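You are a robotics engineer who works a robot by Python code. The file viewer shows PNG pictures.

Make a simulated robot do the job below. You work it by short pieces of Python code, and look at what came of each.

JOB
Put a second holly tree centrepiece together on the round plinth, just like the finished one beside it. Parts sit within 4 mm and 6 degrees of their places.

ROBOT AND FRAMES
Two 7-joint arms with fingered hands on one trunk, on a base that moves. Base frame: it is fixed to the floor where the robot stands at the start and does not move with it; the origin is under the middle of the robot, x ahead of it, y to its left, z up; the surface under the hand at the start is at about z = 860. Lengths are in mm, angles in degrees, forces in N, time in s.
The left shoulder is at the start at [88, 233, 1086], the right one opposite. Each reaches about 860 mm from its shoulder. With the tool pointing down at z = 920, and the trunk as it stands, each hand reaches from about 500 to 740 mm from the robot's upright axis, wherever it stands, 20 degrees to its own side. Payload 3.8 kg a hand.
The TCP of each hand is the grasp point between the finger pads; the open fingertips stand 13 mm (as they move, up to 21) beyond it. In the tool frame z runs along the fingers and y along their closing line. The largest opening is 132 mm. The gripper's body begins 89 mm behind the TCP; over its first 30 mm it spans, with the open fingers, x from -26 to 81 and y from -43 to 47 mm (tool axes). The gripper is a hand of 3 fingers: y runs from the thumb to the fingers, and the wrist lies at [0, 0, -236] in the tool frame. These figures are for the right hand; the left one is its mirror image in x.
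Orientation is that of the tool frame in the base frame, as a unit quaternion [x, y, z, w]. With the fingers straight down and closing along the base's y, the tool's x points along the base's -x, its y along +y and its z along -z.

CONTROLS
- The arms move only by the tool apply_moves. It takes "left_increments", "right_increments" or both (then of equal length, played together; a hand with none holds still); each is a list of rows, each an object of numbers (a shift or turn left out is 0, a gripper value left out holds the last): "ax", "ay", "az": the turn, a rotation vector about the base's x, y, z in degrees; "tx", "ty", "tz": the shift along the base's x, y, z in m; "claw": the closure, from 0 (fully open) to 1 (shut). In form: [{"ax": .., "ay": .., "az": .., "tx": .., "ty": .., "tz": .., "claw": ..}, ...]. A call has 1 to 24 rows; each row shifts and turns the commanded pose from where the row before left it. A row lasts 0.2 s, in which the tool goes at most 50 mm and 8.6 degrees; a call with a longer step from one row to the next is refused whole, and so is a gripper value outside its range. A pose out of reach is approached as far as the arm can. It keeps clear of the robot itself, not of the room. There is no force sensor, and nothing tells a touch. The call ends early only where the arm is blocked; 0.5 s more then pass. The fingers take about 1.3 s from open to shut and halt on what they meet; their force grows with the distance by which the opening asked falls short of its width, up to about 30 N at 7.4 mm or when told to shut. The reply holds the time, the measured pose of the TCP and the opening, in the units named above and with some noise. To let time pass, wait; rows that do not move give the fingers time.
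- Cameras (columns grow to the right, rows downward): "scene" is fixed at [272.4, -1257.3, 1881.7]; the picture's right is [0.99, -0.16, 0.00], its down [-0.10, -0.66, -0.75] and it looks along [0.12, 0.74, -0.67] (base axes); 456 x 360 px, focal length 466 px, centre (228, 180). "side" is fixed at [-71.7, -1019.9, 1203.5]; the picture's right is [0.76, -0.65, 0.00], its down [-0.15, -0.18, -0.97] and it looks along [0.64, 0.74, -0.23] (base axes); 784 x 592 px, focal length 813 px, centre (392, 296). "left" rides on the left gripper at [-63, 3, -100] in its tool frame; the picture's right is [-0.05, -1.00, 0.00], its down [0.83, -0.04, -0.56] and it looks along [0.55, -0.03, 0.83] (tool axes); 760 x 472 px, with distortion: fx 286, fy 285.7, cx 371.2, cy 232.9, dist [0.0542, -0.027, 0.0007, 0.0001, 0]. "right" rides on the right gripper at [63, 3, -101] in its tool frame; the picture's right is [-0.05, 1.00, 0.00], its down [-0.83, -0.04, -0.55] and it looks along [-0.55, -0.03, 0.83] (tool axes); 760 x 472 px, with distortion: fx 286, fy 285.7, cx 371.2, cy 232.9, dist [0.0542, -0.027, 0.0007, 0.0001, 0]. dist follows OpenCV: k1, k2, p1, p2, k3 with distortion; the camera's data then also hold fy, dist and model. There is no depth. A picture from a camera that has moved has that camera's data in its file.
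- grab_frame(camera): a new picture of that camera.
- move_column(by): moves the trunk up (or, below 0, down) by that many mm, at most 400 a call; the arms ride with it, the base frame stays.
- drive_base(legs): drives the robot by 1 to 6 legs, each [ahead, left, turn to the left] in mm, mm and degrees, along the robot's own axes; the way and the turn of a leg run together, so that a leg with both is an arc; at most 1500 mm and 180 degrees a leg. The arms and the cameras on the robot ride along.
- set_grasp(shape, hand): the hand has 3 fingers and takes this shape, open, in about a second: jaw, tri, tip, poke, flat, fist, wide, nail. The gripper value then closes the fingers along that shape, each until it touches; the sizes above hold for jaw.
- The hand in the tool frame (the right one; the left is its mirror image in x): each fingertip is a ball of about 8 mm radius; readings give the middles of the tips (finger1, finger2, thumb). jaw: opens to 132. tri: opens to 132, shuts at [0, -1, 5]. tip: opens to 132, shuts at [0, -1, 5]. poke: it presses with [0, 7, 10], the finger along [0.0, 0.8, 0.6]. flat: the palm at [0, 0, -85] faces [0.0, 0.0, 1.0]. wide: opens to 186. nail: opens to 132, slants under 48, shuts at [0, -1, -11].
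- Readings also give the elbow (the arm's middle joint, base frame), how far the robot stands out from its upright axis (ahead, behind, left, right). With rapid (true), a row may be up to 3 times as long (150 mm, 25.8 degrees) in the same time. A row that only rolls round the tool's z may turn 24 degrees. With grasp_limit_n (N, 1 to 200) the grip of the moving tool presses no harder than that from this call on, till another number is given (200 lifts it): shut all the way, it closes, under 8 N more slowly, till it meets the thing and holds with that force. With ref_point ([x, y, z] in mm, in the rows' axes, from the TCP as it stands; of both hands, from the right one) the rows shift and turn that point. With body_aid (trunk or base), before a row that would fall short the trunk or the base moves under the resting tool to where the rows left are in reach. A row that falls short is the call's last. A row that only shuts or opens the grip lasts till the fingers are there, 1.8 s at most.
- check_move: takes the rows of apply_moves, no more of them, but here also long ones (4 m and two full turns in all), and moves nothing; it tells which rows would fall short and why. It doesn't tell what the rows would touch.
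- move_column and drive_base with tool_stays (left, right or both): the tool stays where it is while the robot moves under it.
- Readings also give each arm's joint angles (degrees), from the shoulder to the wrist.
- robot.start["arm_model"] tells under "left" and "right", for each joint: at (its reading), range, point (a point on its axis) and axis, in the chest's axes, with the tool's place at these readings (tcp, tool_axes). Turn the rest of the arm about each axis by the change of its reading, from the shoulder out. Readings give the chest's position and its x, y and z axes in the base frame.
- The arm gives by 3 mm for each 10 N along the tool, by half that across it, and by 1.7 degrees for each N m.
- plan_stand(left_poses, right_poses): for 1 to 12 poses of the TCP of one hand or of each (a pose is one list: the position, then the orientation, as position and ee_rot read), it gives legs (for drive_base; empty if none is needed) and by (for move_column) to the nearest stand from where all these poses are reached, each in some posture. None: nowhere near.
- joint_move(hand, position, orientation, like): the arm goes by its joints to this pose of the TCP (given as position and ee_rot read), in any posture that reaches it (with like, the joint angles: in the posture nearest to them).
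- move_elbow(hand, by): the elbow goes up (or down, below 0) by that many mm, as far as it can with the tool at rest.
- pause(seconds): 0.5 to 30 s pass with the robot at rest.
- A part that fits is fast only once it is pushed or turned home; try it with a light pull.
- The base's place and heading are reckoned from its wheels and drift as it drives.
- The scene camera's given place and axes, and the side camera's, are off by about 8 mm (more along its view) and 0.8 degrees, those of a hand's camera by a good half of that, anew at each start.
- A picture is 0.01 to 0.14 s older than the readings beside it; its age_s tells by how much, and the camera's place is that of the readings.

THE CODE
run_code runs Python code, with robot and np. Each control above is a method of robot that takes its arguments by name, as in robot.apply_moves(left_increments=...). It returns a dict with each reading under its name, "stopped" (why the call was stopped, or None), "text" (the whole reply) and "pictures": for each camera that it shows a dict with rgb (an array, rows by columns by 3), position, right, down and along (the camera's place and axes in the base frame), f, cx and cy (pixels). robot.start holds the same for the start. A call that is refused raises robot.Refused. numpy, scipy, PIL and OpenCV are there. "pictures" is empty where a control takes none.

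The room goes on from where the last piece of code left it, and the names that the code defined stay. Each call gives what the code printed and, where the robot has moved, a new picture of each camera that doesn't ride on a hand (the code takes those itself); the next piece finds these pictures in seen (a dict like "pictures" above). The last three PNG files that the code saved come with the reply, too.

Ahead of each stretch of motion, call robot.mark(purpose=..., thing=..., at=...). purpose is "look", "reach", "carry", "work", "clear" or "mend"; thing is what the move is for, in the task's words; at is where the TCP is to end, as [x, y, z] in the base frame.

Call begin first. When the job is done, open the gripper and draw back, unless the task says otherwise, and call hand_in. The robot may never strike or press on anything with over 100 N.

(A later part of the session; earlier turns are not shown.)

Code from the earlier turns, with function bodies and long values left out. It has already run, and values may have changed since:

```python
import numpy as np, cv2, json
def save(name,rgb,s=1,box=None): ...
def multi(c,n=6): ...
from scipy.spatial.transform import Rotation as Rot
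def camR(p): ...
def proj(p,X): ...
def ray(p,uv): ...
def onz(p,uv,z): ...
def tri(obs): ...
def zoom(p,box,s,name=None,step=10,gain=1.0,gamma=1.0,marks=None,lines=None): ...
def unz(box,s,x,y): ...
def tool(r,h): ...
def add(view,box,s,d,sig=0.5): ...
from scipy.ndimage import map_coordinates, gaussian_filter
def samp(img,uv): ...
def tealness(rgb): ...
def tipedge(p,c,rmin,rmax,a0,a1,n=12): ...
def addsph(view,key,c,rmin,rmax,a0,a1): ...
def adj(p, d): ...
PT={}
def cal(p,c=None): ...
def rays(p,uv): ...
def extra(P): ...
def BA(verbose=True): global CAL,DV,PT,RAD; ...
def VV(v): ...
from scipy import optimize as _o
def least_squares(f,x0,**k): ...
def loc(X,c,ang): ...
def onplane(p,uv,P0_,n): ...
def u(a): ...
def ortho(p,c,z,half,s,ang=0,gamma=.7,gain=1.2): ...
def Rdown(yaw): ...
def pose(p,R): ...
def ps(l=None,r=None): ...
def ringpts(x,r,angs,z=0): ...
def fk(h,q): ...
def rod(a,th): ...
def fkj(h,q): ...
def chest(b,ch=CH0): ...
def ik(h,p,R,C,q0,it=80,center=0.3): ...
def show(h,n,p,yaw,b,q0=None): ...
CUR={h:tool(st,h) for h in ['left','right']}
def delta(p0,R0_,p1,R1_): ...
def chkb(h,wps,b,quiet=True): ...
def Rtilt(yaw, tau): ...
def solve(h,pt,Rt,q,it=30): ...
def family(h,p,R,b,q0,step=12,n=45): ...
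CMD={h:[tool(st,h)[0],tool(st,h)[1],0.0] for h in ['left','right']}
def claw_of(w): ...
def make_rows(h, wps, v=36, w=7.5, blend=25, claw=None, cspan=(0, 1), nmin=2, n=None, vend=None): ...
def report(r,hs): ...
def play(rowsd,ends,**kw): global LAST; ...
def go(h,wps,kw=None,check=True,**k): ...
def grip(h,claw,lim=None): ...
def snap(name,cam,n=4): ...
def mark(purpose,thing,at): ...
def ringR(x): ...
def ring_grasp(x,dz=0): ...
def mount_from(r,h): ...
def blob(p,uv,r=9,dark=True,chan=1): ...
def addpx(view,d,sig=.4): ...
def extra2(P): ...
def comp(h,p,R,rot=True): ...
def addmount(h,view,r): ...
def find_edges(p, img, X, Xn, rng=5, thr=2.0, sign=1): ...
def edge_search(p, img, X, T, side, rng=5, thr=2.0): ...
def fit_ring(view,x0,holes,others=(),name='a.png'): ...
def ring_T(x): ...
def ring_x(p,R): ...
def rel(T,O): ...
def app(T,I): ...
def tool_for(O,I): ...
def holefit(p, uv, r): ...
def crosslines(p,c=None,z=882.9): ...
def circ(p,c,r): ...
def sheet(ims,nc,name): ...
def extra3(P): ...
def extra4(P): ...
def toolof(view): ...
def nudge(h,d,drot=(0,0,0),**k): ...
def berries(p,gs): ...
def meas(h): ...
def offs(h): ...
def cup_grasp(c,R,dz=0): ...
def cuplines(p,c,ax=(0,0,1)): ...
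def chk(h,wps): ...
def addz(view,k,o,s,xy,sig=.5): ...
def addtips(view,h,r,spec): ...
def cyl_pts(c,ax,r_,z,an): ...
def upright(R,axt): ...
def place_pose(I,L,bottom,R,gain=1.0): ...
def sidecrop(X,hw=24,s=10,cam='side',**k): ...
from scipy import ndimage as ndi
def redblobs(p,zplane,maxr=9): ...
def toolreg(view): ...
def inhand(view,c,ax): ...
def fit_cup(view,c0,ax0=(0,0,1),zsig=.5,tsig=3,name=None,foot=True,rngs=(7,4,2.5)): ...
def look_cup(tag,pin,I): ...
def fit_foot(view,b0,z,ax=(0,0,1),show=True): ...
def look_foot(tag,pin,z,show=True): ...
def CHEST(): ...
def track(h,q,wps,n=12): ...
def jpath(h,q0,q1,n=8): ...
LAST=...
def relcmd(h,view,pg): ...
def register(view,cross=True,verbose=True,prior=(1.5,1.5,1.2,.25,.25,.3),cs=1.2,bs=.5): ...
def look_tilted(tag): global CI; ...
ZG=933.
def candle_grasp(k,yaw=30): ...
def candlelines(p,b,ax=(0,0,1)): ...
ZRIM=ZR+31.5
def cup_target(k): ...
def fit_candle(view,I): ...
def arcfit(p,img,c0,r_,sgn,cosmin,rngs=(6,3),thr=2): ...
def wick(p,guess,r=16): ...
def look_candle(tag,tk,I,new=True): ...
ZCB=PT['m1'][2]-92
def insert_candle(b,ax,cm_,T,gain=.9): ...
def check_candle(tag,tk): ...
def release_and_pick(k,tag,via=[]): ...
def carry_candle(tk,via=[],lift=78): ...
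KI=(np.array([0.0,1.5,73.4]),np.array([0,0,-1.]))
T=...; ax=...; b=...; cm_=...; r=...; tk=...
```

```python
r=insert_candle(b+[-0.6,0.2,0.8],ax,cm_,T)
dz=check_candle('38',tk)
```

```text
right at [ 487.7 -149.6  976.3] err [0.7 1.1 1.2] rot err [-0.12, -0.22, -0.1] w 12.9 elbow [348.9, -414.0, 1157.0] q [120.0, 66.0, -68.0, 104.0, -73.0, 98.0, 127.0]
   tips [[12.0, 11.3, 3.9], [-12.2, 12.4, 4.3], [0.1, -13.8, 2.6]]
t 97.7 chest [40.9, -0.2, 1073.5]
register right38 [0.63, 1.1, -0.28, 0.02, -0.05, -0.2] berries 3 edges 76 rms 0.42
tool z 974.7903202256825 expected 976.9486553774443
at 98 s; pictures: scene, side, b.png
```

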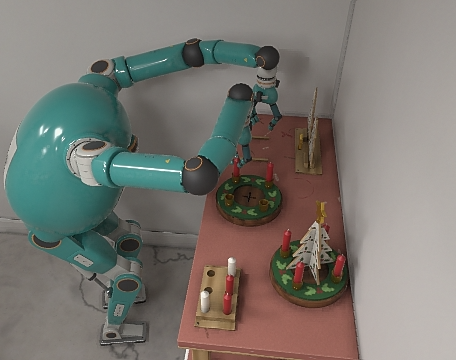

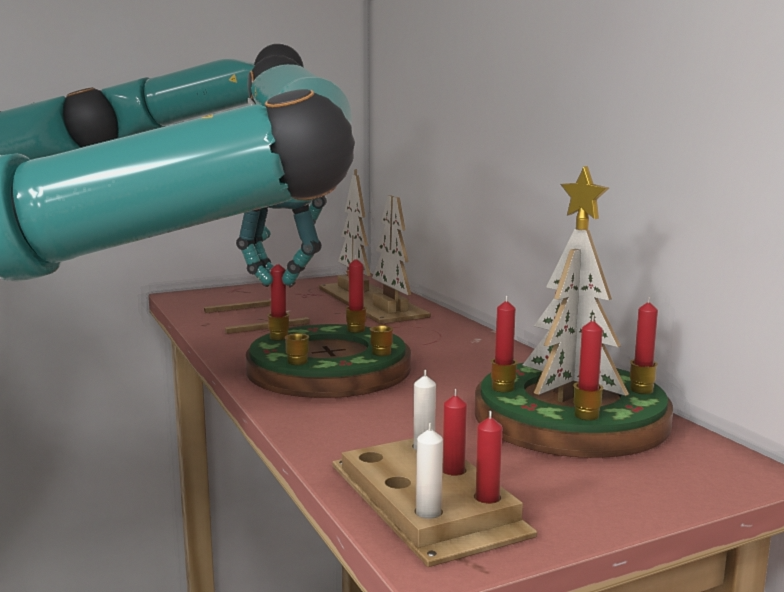

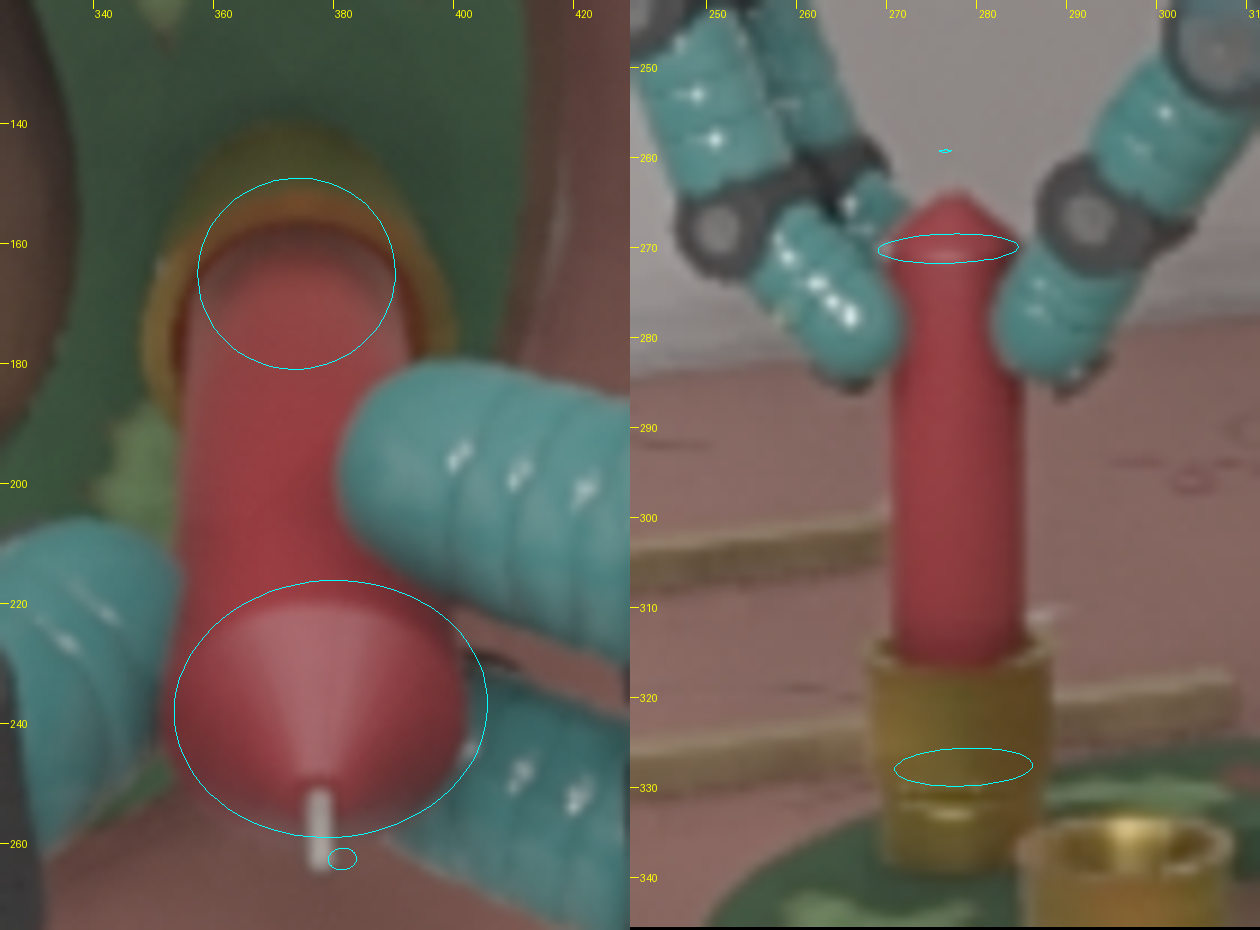

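```python
CY=45
def candle_grasp(k):
    R=Rdown(CY); return np.r_[PT[k][:2],ZG]-R.apply([0,2.3,4.5]),R
def carry_candle(tk,via=[],lift=78):
    Rg=Rdown(CY); p0=CMD['right'][0]
    ph,Rh=place_pose(KI,0,cup_target(tk)+[0,0,8],Rdown(30),0)
    mark('carry','red candle',ph-[0,0,28])
    last=via[-1][0] if via else p0; d=np.r_[(ph-last)[:2],0]; d/=np.linalg.norm(d)
    return go('right',[(p0+[0,0,lift],Rg)]+via+[(ph-30*d+[0,0,14],Rh),(ph,Rh)],v=38,blend=30)
KI=(np.array([-1.0,1.0,73.0]),np.array([0,0,-1.]))
r=release_and_pick('R3','39')
if r and 8<r['right_grip_width']<17:
    tk='pSE'; r=carry_candle(tk,via=[(np.array([450,-465,1040.]),Rdown(40))],lift=102)
    if r: b,ax,cm_,T=look_candle('40',tk,KI)
```

```text
right at [ 487.1 -149.7  974.8] err [ 0.1  1.  -0.3] rot err [-0.26, -0.14, -0.09] w 37.2 elbow [348.1, -413.9, 1158.5] q [119.0, 66.0, -68.0, 104.0, -74.0, 98.0, 127.0]
   tips [[12.6, 26.9, 5.9], [-12.1, 26.9, 5.8], [0.1, -28.0, 4.6]]
t 99.1 chest [41.1, -0.2, 1073.4]
right at [ 402.4 -560.2  937.2] err [-0.1 -0.4 -0.3] rot err [-0.09, 0.21, 0.03] w 38.1 elbow [108.2, -542.9, 1177.4] q [104.0, 117.0, -79.0, 95.0, -73.0, 88.0, 48.0]
   tips [[12.6, 26.9, 5.9], [-12.1, 26.9, 5.8], [0.1, -28.0, 4.6]]
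t 102.7 chest [40.3, 0.7, 1075.3]
err [-0.5  0.3 -1.2]
right at [ 402.2 -560.1  937.6] err [-0.3 -0.3  0.1] rot err [-0.09, 0.21, -0.08] w 10.5 elbow [102.5, -545.8, 1176.4] q [104.0, 117.0, -79.0, 95.0, -73.0, 88.0, 48.0]
   tips [[12.2, 9.6, 5.2], [-11.9, 12.0, 5.1], [0.0, -14.9, 3.5]]
t 104.5 chest [40.2, 0.7, 1075.3]
right at [ 546.  -283.3 1003.2] err [-0.5  2.  -0.5] rot err [-0.09, 0.33, 0.38] w 10.0 elbow [315.8, -452.6, 1155.9] q [117.0, 75.0, -66.0, 88.0, -78.0, 105.0, 101.0]
   tips [[12.3, 8.5, 5.2], [-11.9, 12.0, 5.1], [0.0, -14.9, 3.5]]
t 107.5 chest [41.7, -0.4, 1073.9]
register right40 [0.71, 0.75, -0.89, 0.06, 0.02, -0.37] berries 3 edges 76 rms 0.38
cup mouth - pin [0.3 0.7 0. ] candle bottom - mouth [1.47, 1.68, 6.75] tilt [0.6 1.1]
at 108 s; pictures: scene, side, b.png, a.png
```

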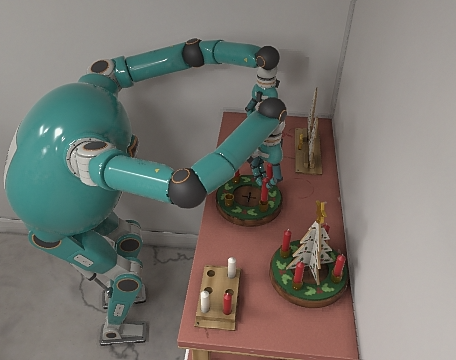

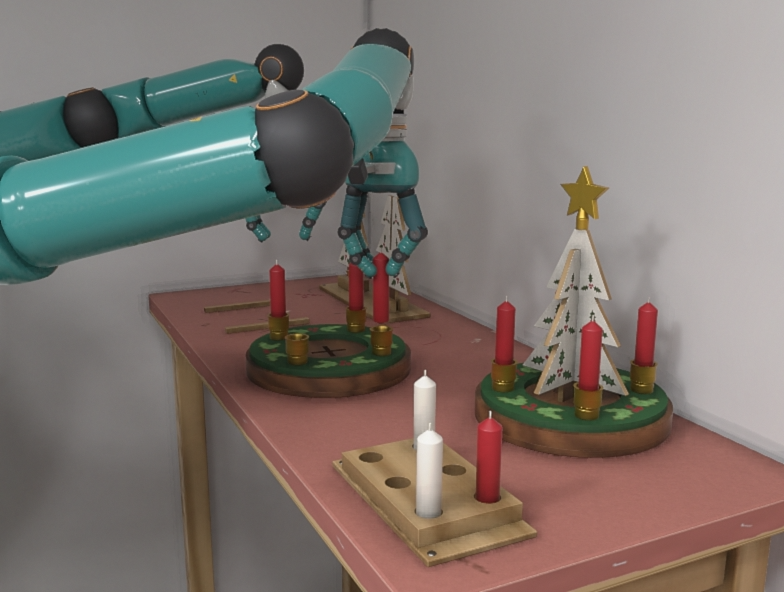

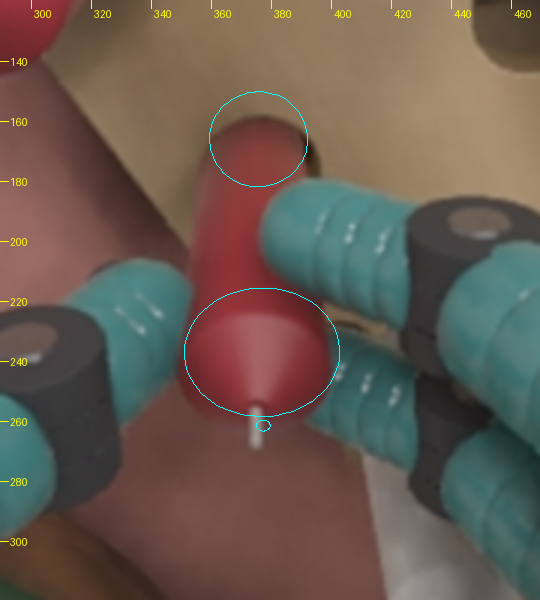

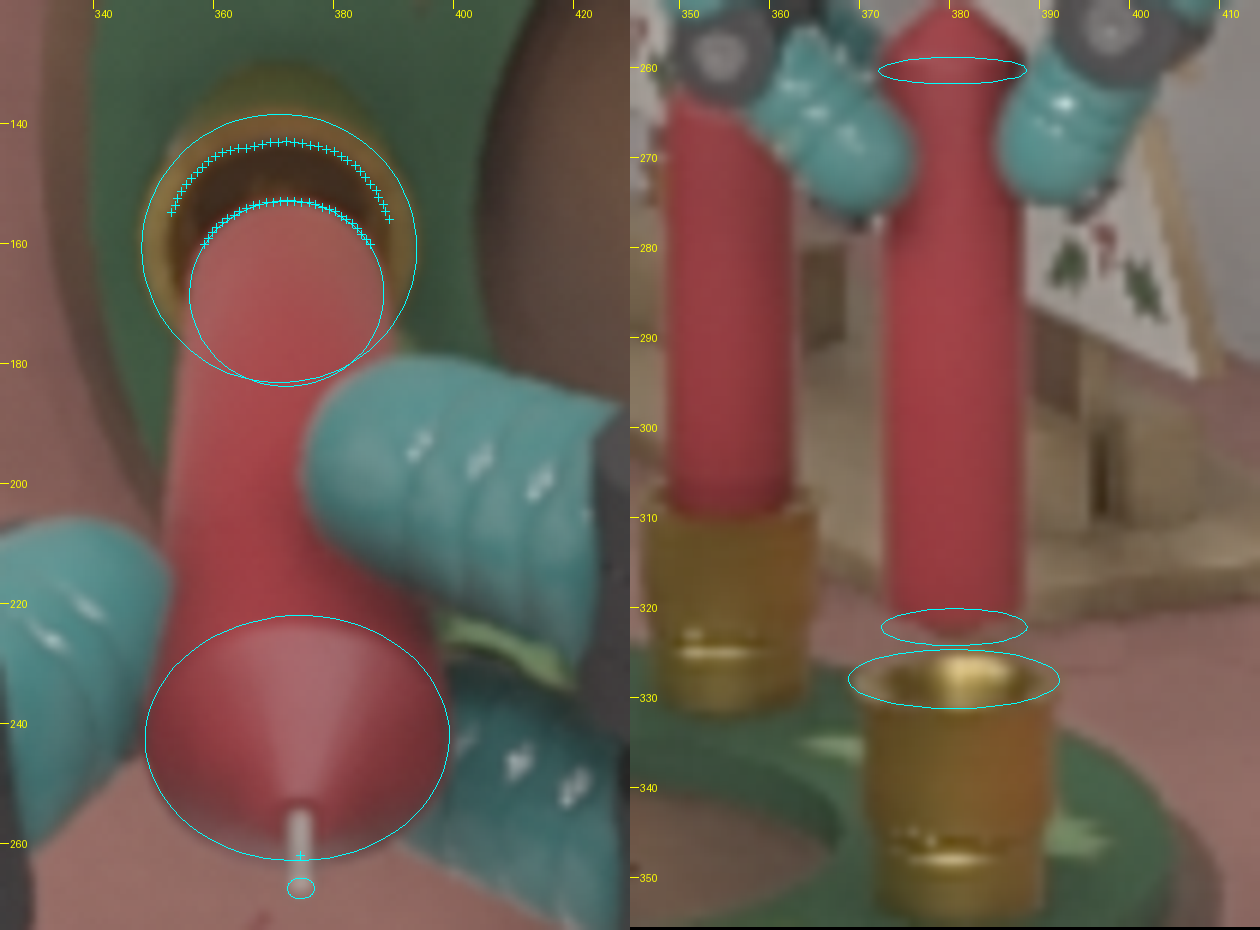

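```python
r=insert_candle(b+[-0.2,-0.1,0.8],ax,cm_,T)
dz=check_candle('41',tk)
```

```text
right at [ 545.5 -287.3  975.8] err [ 0.8  0.7 -0.2] rot err [0.09, 0.27, -0.09] w 10.0 elbow [305.5, -464.6, 1148.8] q [113.0, 77.0, -66.0, 91.0, -78.0, 100.0, 102.0]
   tips [[12.3, 8.5, 5.2], [-11.9, 12.0, 5.1], [0.0, -14.9, 3.5]]
t 109.2 chest [41.6, -0.4, 1073.9]
register right41 [0.54, 1.42, -0.48, 0.07, 0.14, -0.2] berries 2 edges 76 rms 0.38
tool z 974.5726120451859 expected 976.5486553774443
at 109 s; pictures: scene, side, b.png
```

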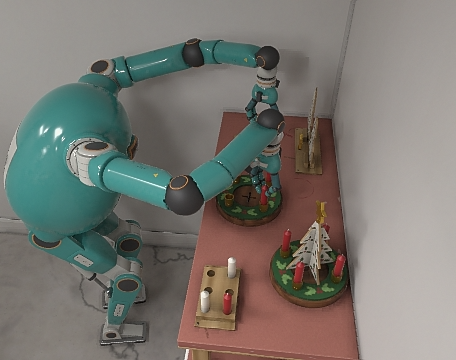

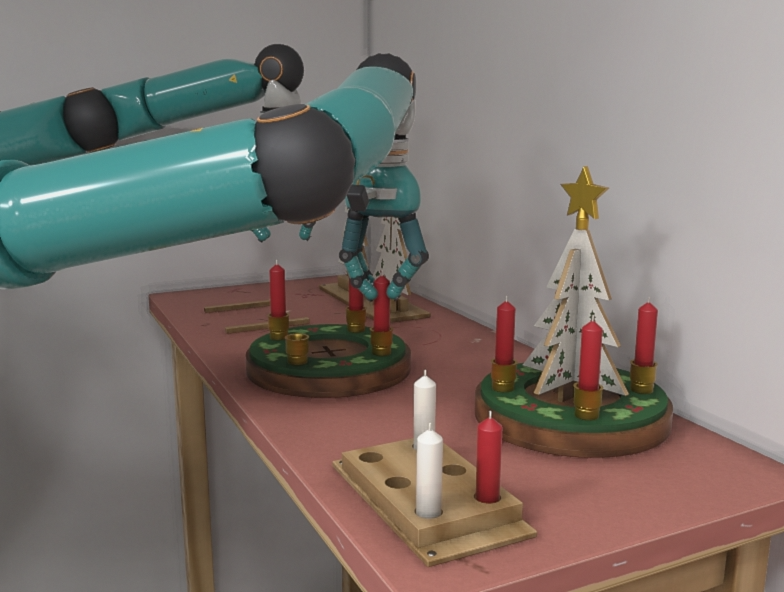

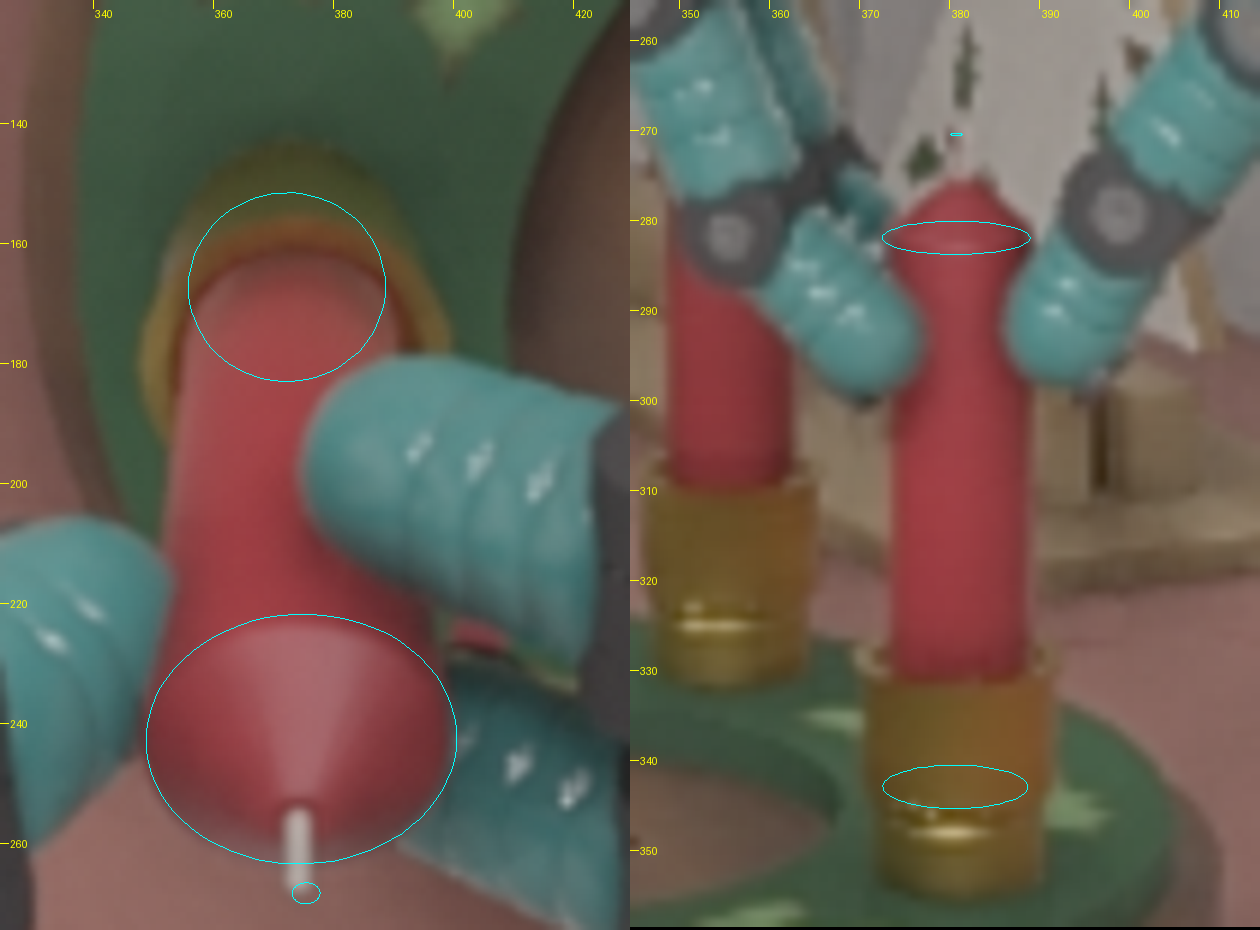

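```python
CY=15
def candle_grasp(k):
    R=Rdown(CY); return np.r_[PT[k][:2],ZG]-R.apply([1.2,2.3,4.5]),R
KI=(np.array([-0.5,1.0,72.7]),np.array([0,0,-1.]))
r=release_and_pick('R4','42')
if r and 8<r['right_grip_width']<17:
    tk='pSW'; r=carry_candle(tk,via=[(np.array([370,-505,1018.]),Rdown(22))],lift=80)
    if r: b,ax,cm_,T=look_candle('43',tk,KI)
```

```text
right at [ 545.5 -287.4  976.1] err [0.8 0.6 0.1] rot err [0.09, 0.27, -0.09] w 37.5 elbow [305.5, -464.6, 1148.8] q [113.0, 77.0, -66.0, 91.0, -78.0, 101.0, 102.0]
   tips [[11.8, 27.3, 6.1], [-12.3, 26.8, 4.7], [0.2, -28.3, 3.0]]
t 110.4 chest [41.6, -0.4, 1073.9]
right at [ 389.7 -613.9  939. ] err [ 0.9 -0.5  1.5] rot err [0.11, 0.01, 0.06] w 37.7 elbow [99.3, -541.0, 1177.7] q [96.0, 119.0, -76.0, 86.0, -70.0, 88.0, 66.0]
   tips [[11.8, 27.3, 6.1], [-12.3, 26.8, 4.7], [0.2, -28.3, 3.0]]
t 113.8 chest [41.1, -0.5, 1071.3]
err [-0.   0.5  0.2]
right at [ 389.3 -613.4  937.3] err [ 0.5 -0.  -0.2] rot err [0.13, -0.1, 0.06] w 10.5 elbow [99.3, -541.0, 1177.7] q [97.0, 119.0, -76.0, 86.0, -70.0, 88.0, 66.0]
   tips [[11.9, 12.6, 5.6], [-12.3, 10.4, 6.1], [0.3, -18.4, 4.9]]
t 115.3 chest [41.0, -0.5, 1071.4]
right at [ 447.9 -246.3 1003.9] err [-0.  -0.1  0.5] rot err [0.3, 0.2, 0.13] w 10.4 elbow [283.3, -483.5, 1163.2] q [117.0, 83.0, -63.0, 113.0, -70.0, 102.0, 119.0]
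   tips [[12.1, 11.8, 5.6], [-11.8, 10.0, 5.3], [0.0, -15.3, 4.1]]
t 118.8 chest [41.6, 0.4, 1074.9]
register right43 [0.65, 1.18, -0.5, 0.11, 0.03, -0.07] berries 2 edges 4 rms 0.81
cup mouth - pin [0.7 0.4 0. ] candle bottom - mouth [0.14, 1.64, 7.84] tilt [-0.5 -0.1]
at 119 s; pictures: scene, side, b.png, a.png
```

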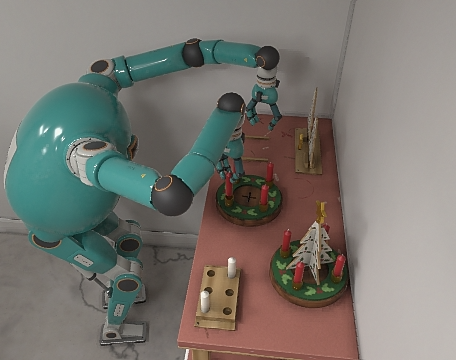

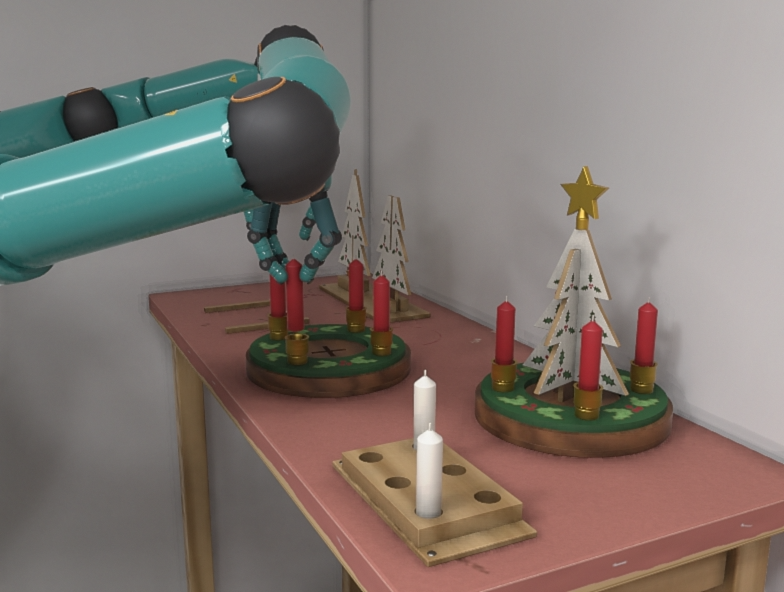

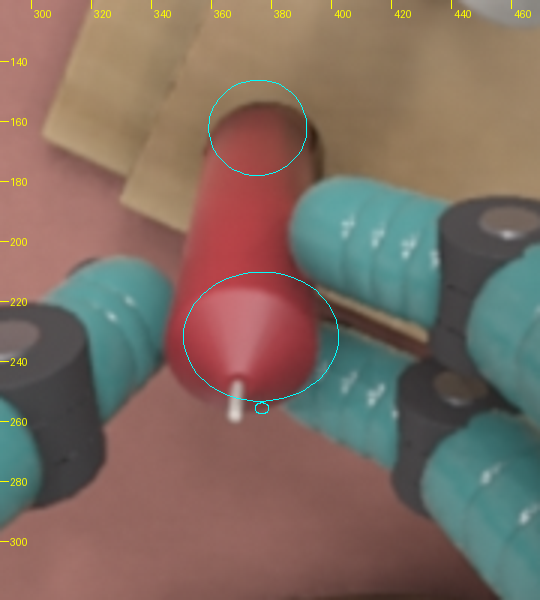

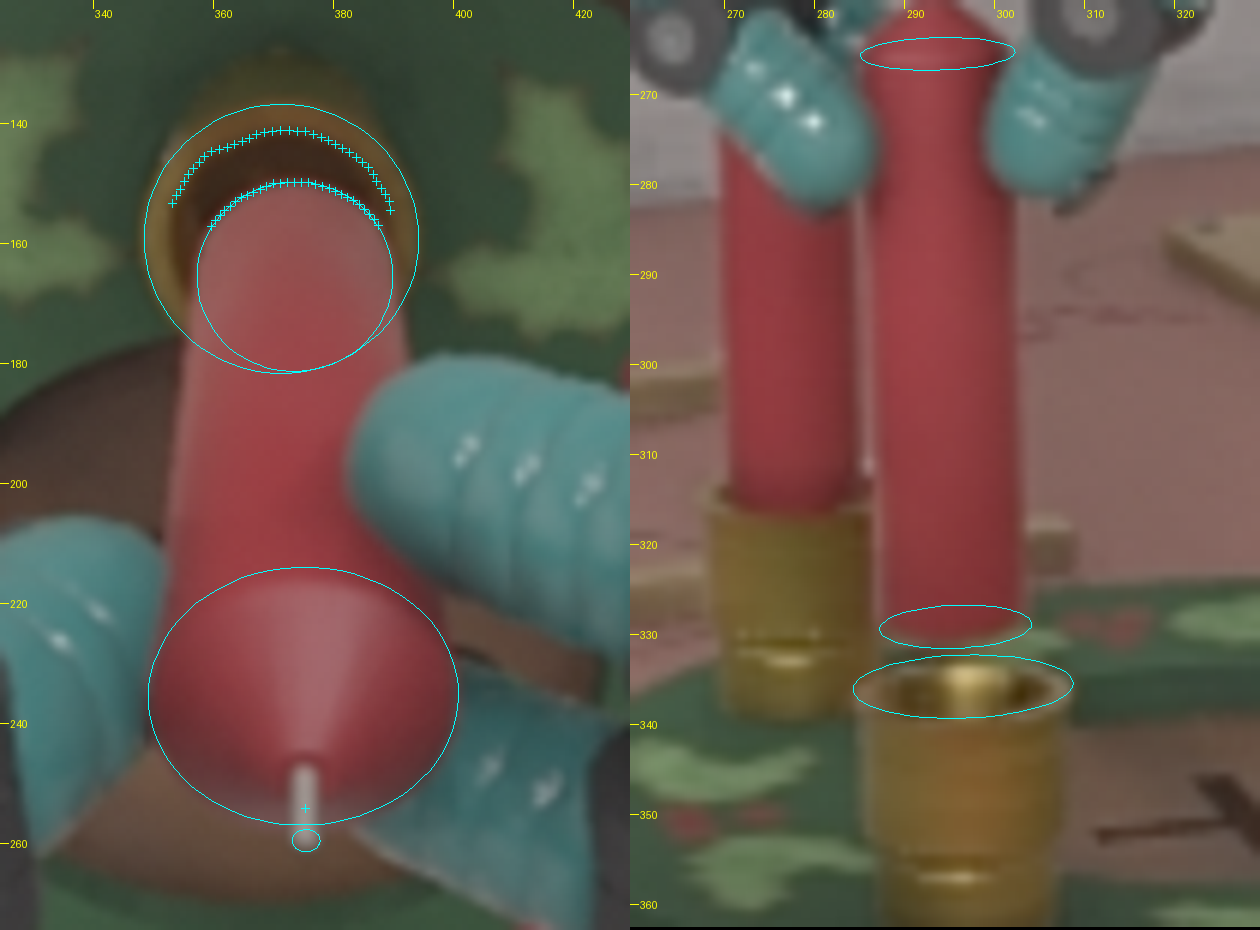

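```python
r=insert_candle(b+[-0.2,0,0.6],ax,cm_,T)
dz=check_candle('44',tk)
Lv=snap('left44','left')
zoom(Lv,(500,0,760,180),6,'a.png',gamma=.8)
```

```text
right at [ 448.6 -247.8  976. ] err [-0.  -0.3  1.2] rot err [-0.16, 0.01, 0.27] w 10.5 elbow [279.8, -485.2, 1158.4] q [114.0, 84.0, -64.0, 114.0, -72.0, 99.0, 119.0]
   tips [[12.1, 11.8, 5.6], [-11.8, 10.0, 5.3], [0.0, -15.3, 4.1]]
t 120.4 chest [41.4, 0.5, 1074.9]
register right44 [0.18, 1.43, -0.52, 0.07, -0.03, -0.15] berries 3 edges 28 rms 0.86
tool z 976.0097590059682 expected 976.2486553774444
at 120 s; pictures: scene, side, b.png, a.png
```

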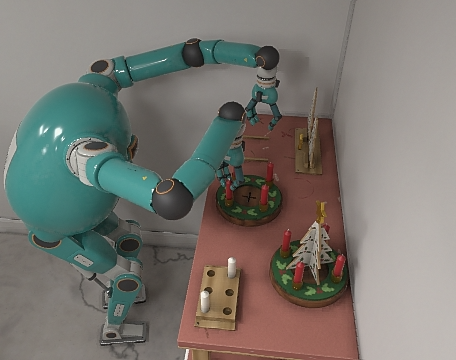

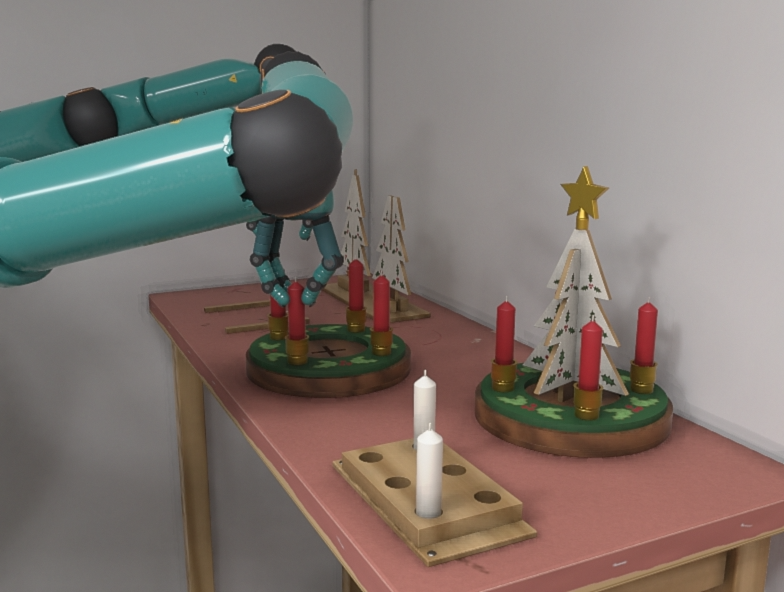

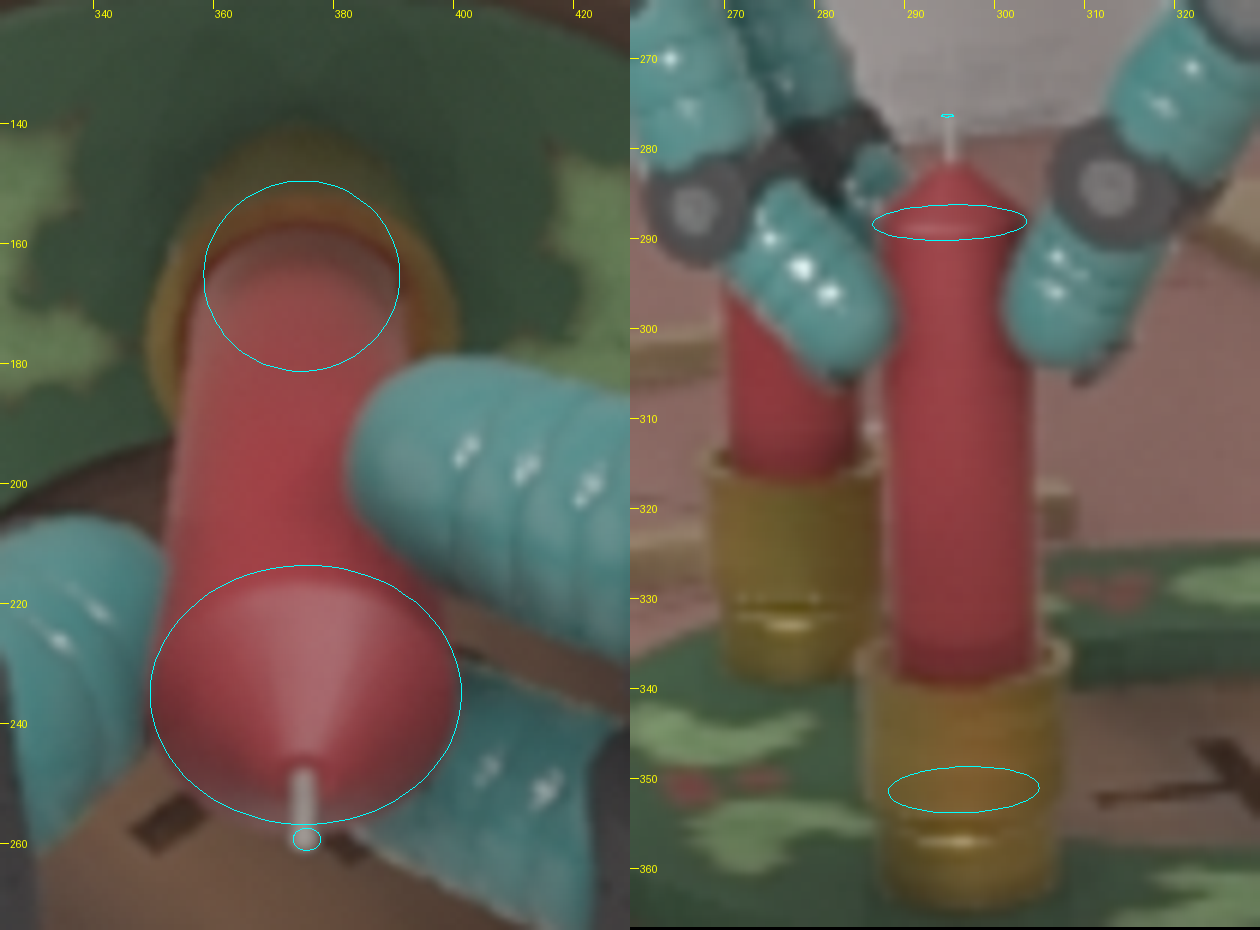

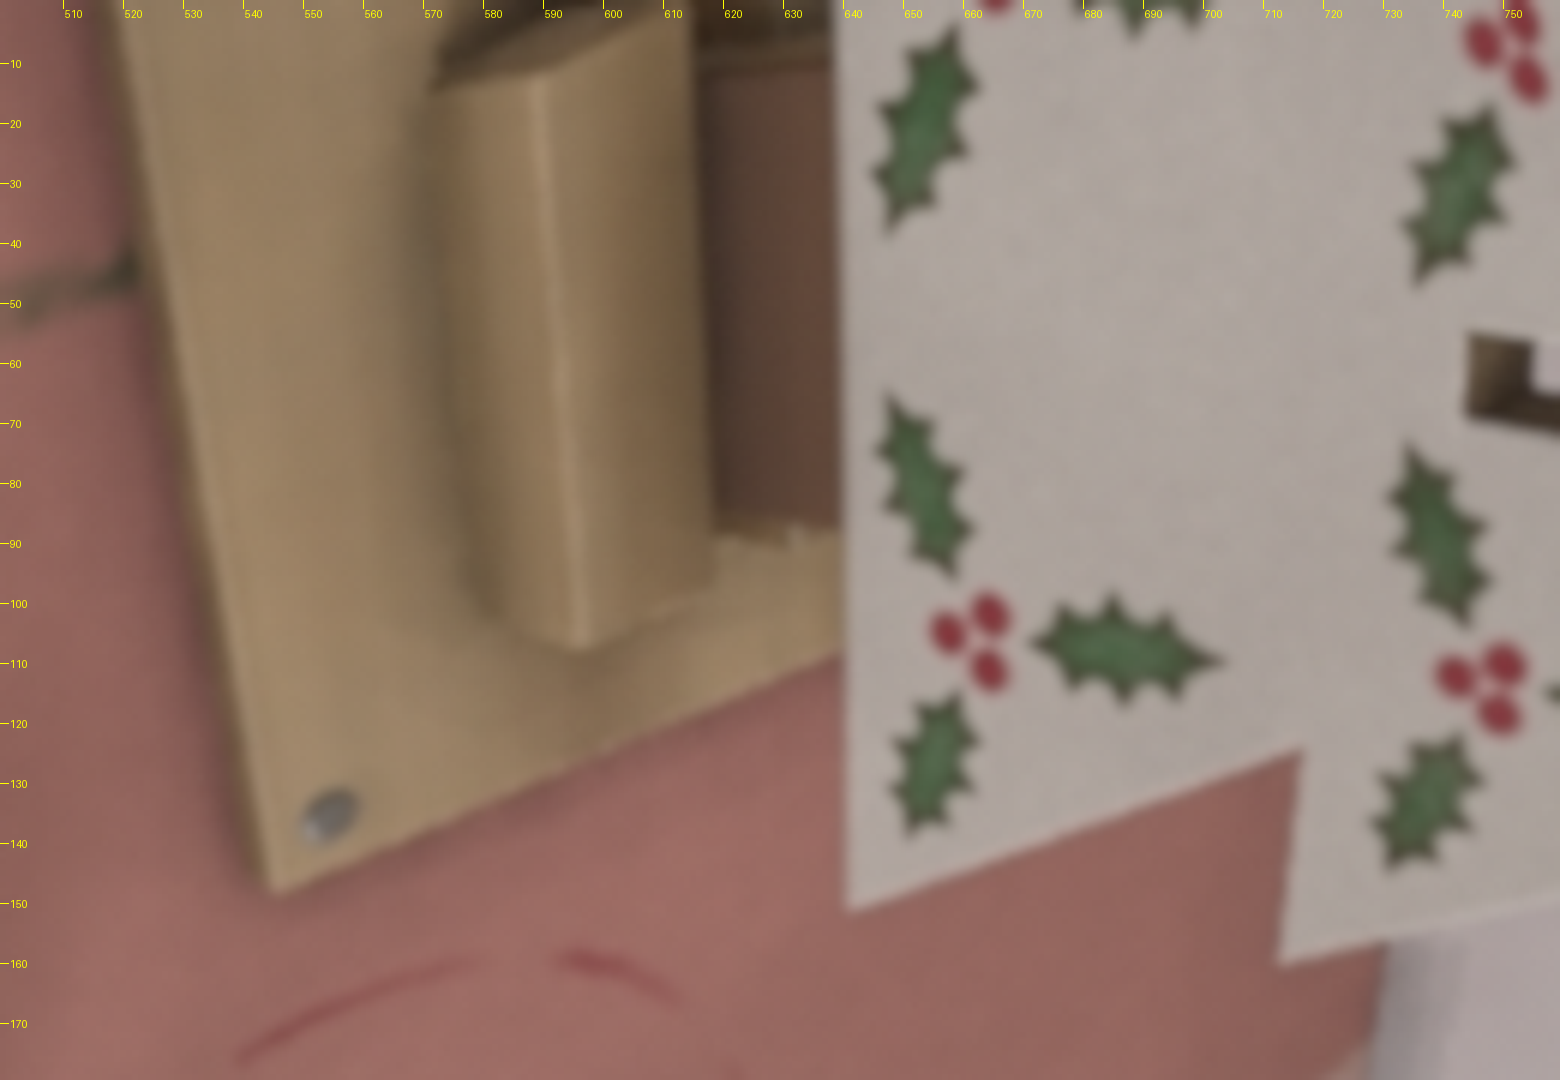

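```python
S=VV('side0'); SC=VV('scene0'); L7=VV('left7')
SH=dict(w3=66.3,n3=34.5,h2=48.8,w2=52.6,n2=22.,h1=97.,w1=38.6,wB=7.4,hB=165.,wA=15.5,hA=145.,sl=3.0,hs=62.,t=2.6,tab=10.)
def pR(x): return Rot.from_euler('z',x[3],degrees=True)*Rot.from_euler('xy',x[4:6],degrees=True)
def pw(x,L): return np.asarray(x[:3])+pR(x).apply(np.asarray(L,float))
def corner(S_,n,sg,face=1):
    # local: x along the panel, y its normal (face=+1 toward the robot in the rack), z up from the lowest tier
    w,h={'t3':('w3',None),'n3':('n3','h2'),'t2':('w2','h2'),'n2':('n2','h1'),'t1':('w1','h1'),'B':('wB','hB'),'A':('wA','hA'),'sl':('sl','hs')}[n]
    return [sg*S_[w],face*S_['t'],S_[h] if h else 0]
b8=lambda x,y:unz((315,160),8,x,y); b6=lambda x,y:unz((500,0),6,x,y); b4=lambda x,y:unz((440,140),4,x,y); b14=lambda x,y:unz((285,80),14,x,y)
PO={'A':[(S,'t3',1,1,b8(453,945),.5),(S,'t3',-1,1,b8(742,1080),.4),(S,'t2',1,1,b8(487,724),.6),(S,'t2',-1,1,b8(728,815),.5),(S,'t1',1,1,b8(526,508),.7),(S,'t1',-1,1,b8(703,567),.5),(S,'A',-1,1,b8(657,298),.5),(S,'sl',1,1,b8(596,720),.6),
   (L7,'t3',-1,1,b6(848,913),.6),(L7,'n3',-1,1,b6(1303,748),.6),(L7,'t2',-1,1,b6(1278,966),.6),(L7,'sl',1,1,b6(1468,332),.6),(L7,'sl',-1,1,b6(1464,418),.6),(SC,'t1',-1,0,b14(428,812),.5),(SC,'A',-1,0,b14(452,540),.7)],
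 'B':[(S,'t3',1,1,b8(186,812),.6),(S,'t3',-1,1,b8(424,925),.5),(S,'t2',1,1,b8(215,612),.8),(S,'t2',-1,1,b8(405,688),.5),(S,'t1',-1,1,b8(384,460),.5),(S,'B',-1,1,b8(333,125),.7),(S,'sl',1,1,b8(298,602),.6)],
 'M':[(S,'B',1,1,b4(540,360),.7),(S,'B',-1,1,b4(588,360),.7),(S,'t1',-1,1,b4(675,638),.4),(S,'t1',1,1,b4(428,587),.5),(S,'n2',-1,1,b4(618,631),.5),(S,'t2',-1,1,b4(708,826),.4),(S,'t2',1,1,b4(376,746),.5),(S,'n3',-1,1,b4(648,818),.5),(S,'t3',-1,1,b4(742,1021),.4),(S,'t3',1,1,b4(331,900),.5),(S,'t3',-1,-1,b4(756,1017),.4)]}
cm=(PT['m1']+PT['m3'])/2
X0={'A':[757,-62,903,75.4,0,0],'B':[800,89,903,75.4,0,0],'M':[cm[0],cm[1],903,92.7,0,0]}
keys=list(SH)
def unp(v): return {k:v[6*i:6*i+6] for i,k in enumerate('ABM')},dict(zip(keys,v[18:]))
def f(v):
    Xp,S_=unp(v); r=[]
    for k in PO:
        for p,n,sg,face,uv,sig in PO[k]: r+=list((proj(p,pw(Xp[k],corner(S_,n,sg,face)))[0]-uv)/sig)
        r+=[(Xp[k][3]-X0[k][3])/1.5,Xp[k][4]/(2 if k!='M' else .5),Xp[k][5]/.3]
    tip=pw(Xp['B'],[0,0,S_['hB']+S_['tab']]); r+=list((proj(S,tip)[0]-b8(323,73))/.5)+list((proj(SC,tip)[0]-b14(445,100))/.5)
    r+=[(Xp['A'][2]-Xp['B'][2])/.3,(Xp['M'][0]-cm[0])/.7,(Xp['M'][1]-cm[1])/.7,((Xp['B'][:3]-Xp['A'][:3])@u(165.4))/1.5]
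    return np.array(r+[(S_[k]-SH[k])/(8 if k=='hs' else 1.0 if k not in('t','sl') else .3) for k in keys])
s=_o.least_squares(f,np.r_[X0['A'],X0['B'],X0['M'],[SH[k] for k in keys]],loss='soft_l1'); XP,SH=unp(s.x)
print(XP,{k:round(float(v),1) for k,v in SH.items()},np.sqrt((s.fun**2).mean()))
def outline(k,face=1):
    S_=SH; side=[(22,-38),(22,0),(S_['w3'],0),(S_['n3'],S_['h2']),(S_['w2'],S_['h2']),(S_['n2'],S_['h1']),(S_['w1'],S_['h1'])]
    side=[(TW,-38),(TW,0)]+side[2:]
    if k=='A': side=[(0,-38)]+side+[(S_['wA'],S_['hA']),(S_['sl'],S_['hA']),(S_['sl'],S_['hs']),(0,S_['hs'])]
    else: side=[(0,S_['hs']),(S_['sl'],S_['hs']),(S_['sl'],-38)]+side+[(S_['wB'],S_['hB']),(2.5,S_['hB']),(2.5,S_['hB']+S_['tab']),(0,S_['hB']+S_['tab'])]
    pts=side+[(-a,b) for a,b in side[::-1]]
    return np.array([[a,face*S_['t'],b] for a,b in pts])
TW=21.5
def dens(L,n=8): return np.vstack([np.linspace(a,b,n) for a,b in zip(L[:-1],L[1:])])
def plines(p,k,x,faces=(1,-1)): return [proj(p,pw(x,dens(outline(k,f_)))) for f_ in faces]
zoom(S,(315,160,440,330),8,'a.png',gamma=.8,lines=plines(S,'A',XP['A'],(1,))+plines(S,'B',XP['B'],(1,)))
zoom(L7,(500,0,760,180),5,'b.png',gamma=.8,lines=plines(L7,'A',XP['A'],(1,)))
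```

```text
{'A': array([757. , -56.5, 903.6,  75.5,   2.3,  -0. ]), 'B': array([796.6,  89.3, 903.6,  75.5,   1.6,   0. ]), 'M': array([ 624.5, -517.1,  903.5,   92.7,    0.2,    0.1])} {'w3': 66.3, 'n3': 33.1, 'h2': 48.8, 'w2': 53.2, 'n2': 21.9, 'h1': 96.5, 'w1': 38.7, 'wB': 7.4, 'hB': 164.5, 'wA': 15.3, 'hA': 145.1, 'sl': 3.1, 'hs': 59.2, 't': 2.7, 'tab': 10.1} 0.8976577533533792
at 120 s; pictures: a.png, b.png
```

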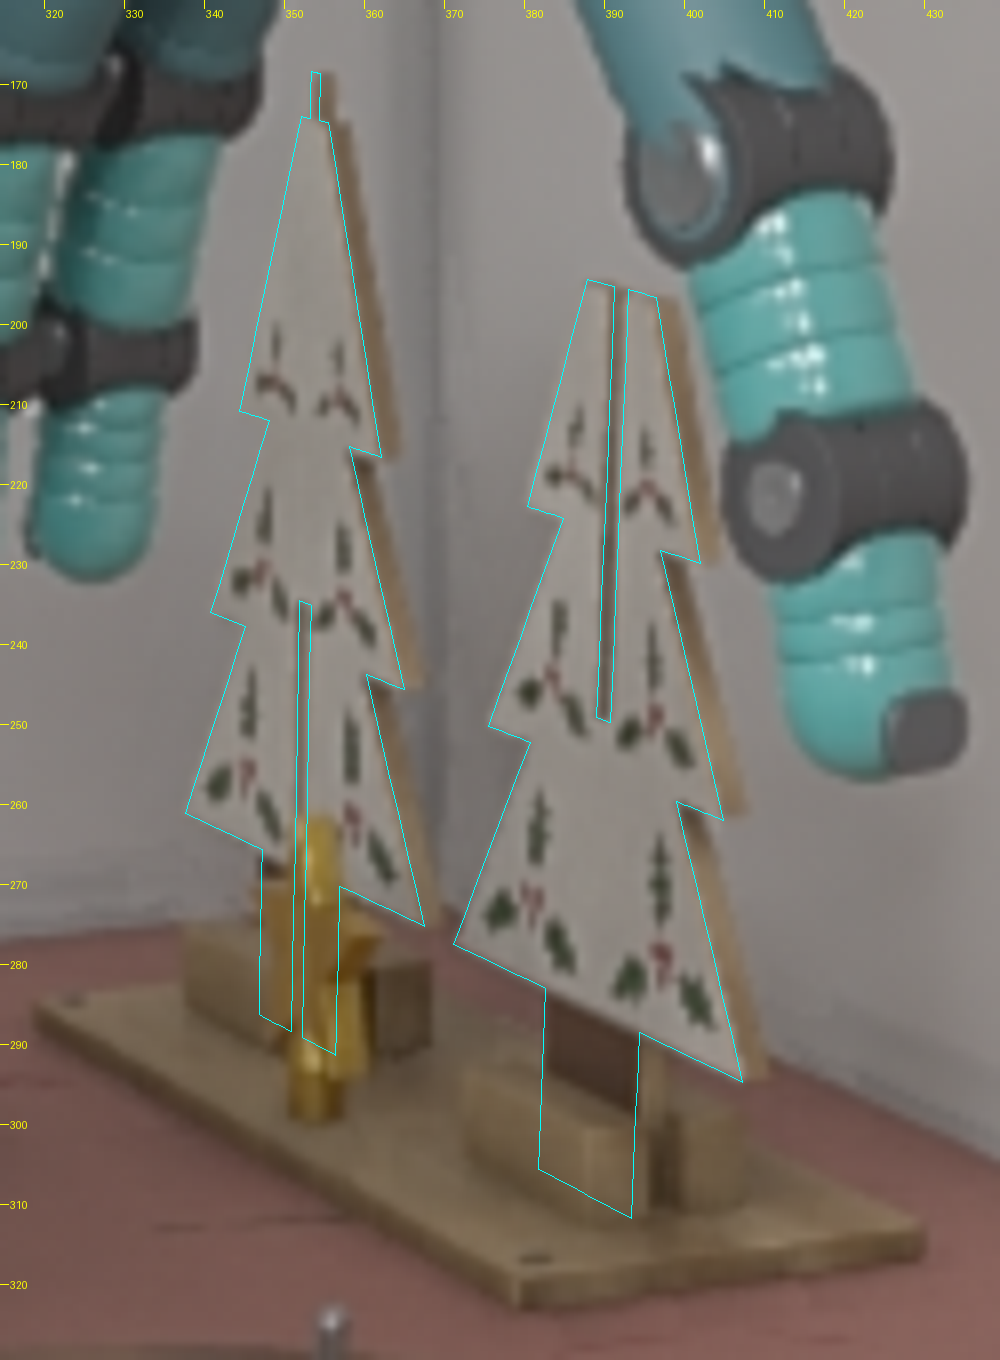

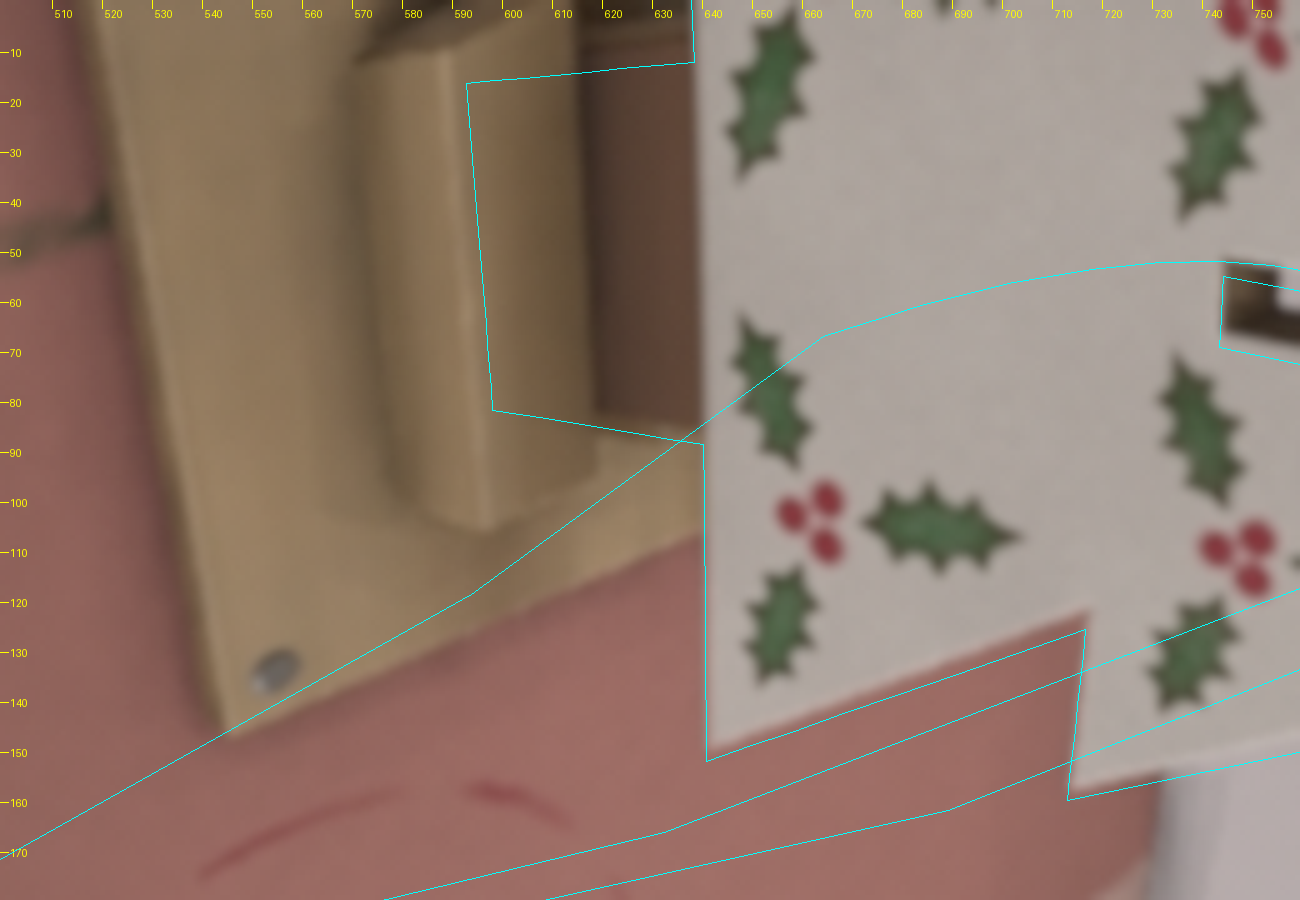

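```python
print({h:(np.round(CMD[h][0],1),np.round(CMD[h][1].as_quat(),3),CMD[h][2]) for h in CMD})
print(LAST['text'] if isinstance(LAST,dict) and 'text' in LAST else type(LAST))
```

```text
{'left': (array([ 600.,   10., 1000.]), array([-0.4,  0.9,  0. ,  0. ]), 0.6590909090909092), 'right': (array([ 448.6, -247.5,  974.8]), array([-0.3,  1. ,  0. , -0. ]), 1.0)}
clock: 120.4
left_position: [600.0, 10.4, 999.4]
left_ee_rot: [-0.384, 0.924, -0.003, -0.001]
left_grip_width: 46.1
left_shape: jaw
left_fingertips: [[-12.7, 30.7, 5.0], [12.3, 31.3, 4.5], [0.3, -31.9, 4.3]]
left_joint angles: [128.0, 31.2, -70.0, 54.0, -83.1, 103.4, 7.5]
left_elbow: [400.0, 219.7, 1163.2]
right_position: [448.6, -247.8, 976.0]
right_ee_rot: [-0.261, 0.965, -0.001, -0.005]
right_grip_width: 10.5
right_shape: jaw
right_fingertips: [[12.1, 11.8, 5.6], [-11.8, 10.0, 5.3], [0.0, -15.3, 4.1]]
right_joint angles: [113.5, 83.5, -64.2, 114.3, -71.8, 99.3, 119.4]
right_elbow: [279.8, -485.2, 1158.4]
right joints allow a turn about the tool's z of: [50.0, -290.0]
trunk travel left (down, up): [-375.0, 107.0]
robot x, y, heading: [2.2, 3.3, 0.1]
stands out: [667.0, 280.0, 306.0, 551.0]
chest position: [41.4, 0.5, 1074.9]
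chest axes: [[0.8931, 0.0, -0.4499], [0.0, 1.0, -0.0001], [0.4499, 0.0001, 0.8931]]
at 120 s; pictures: none, as the robot has not moved
```

```python
a=snap('scene_a','scene'); b=snap('side_a','side'); c=snap('left_a','left')
zoom(a,(0,0,456,360),3,'a.png',step=20); zoom(b,(0,0,784,592),2,'b.png',step=50); zoom(c,(0,0,760,472),2,'c.png',step=50)
print(XP,SH,TW); print(CUR)
```

```text
{'A': array([757. , -56.5, 903.6,  75.5,   2.3,  -0. ]), 'B': array([796.6,  89.3, 903.6,  75.5,   1.6,   0. ]), 'M': array([ 624.5, -517.1,  903.5,   92.7,    0.2,    0.1])} {'w3': np.float64(66.3108121753945), 'n3': np.float64(33.13438165443163), 'h2': np.float64(48.78230901470013), 'w2': np.float64(53.16642811530534), 'n2': np.float64(21.861319791869832), 'h1': np.float64(96.48112434262562), 'w1': np.float64(38.700326969452284), 'wB': np.float64(7.355763220629334), 'hB': np.float64(164.4872387773119), 'wA': np.float64(15.341320503349449), 'hA': np.float64(145.06755444968073), 'sl': np.float64(3.09485791037371), 'hs': np.float64(59.171546784210776), 't': np.float64(2.6987809005516143), 'tab': np.float64(10.053629097999144)} 21.5
{'left': (array([431.5, -81.7, 986.6]), Rotation.from_matrix(array([[-1.,  0.,  0.],
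                            [ 0.,  1.,  0.],
                            [ 0.,  0., -1.]]))), 'right': (array([ 370. , -471.4, 1088. ]), Rotation.from_matrix(array([[-1.,  0.,  0.],
                            [ 0.,  1., -0.],
                            [-0.,  0., -1.]])))}
at 120 s; pictures: a.png, b.png, c.png
```

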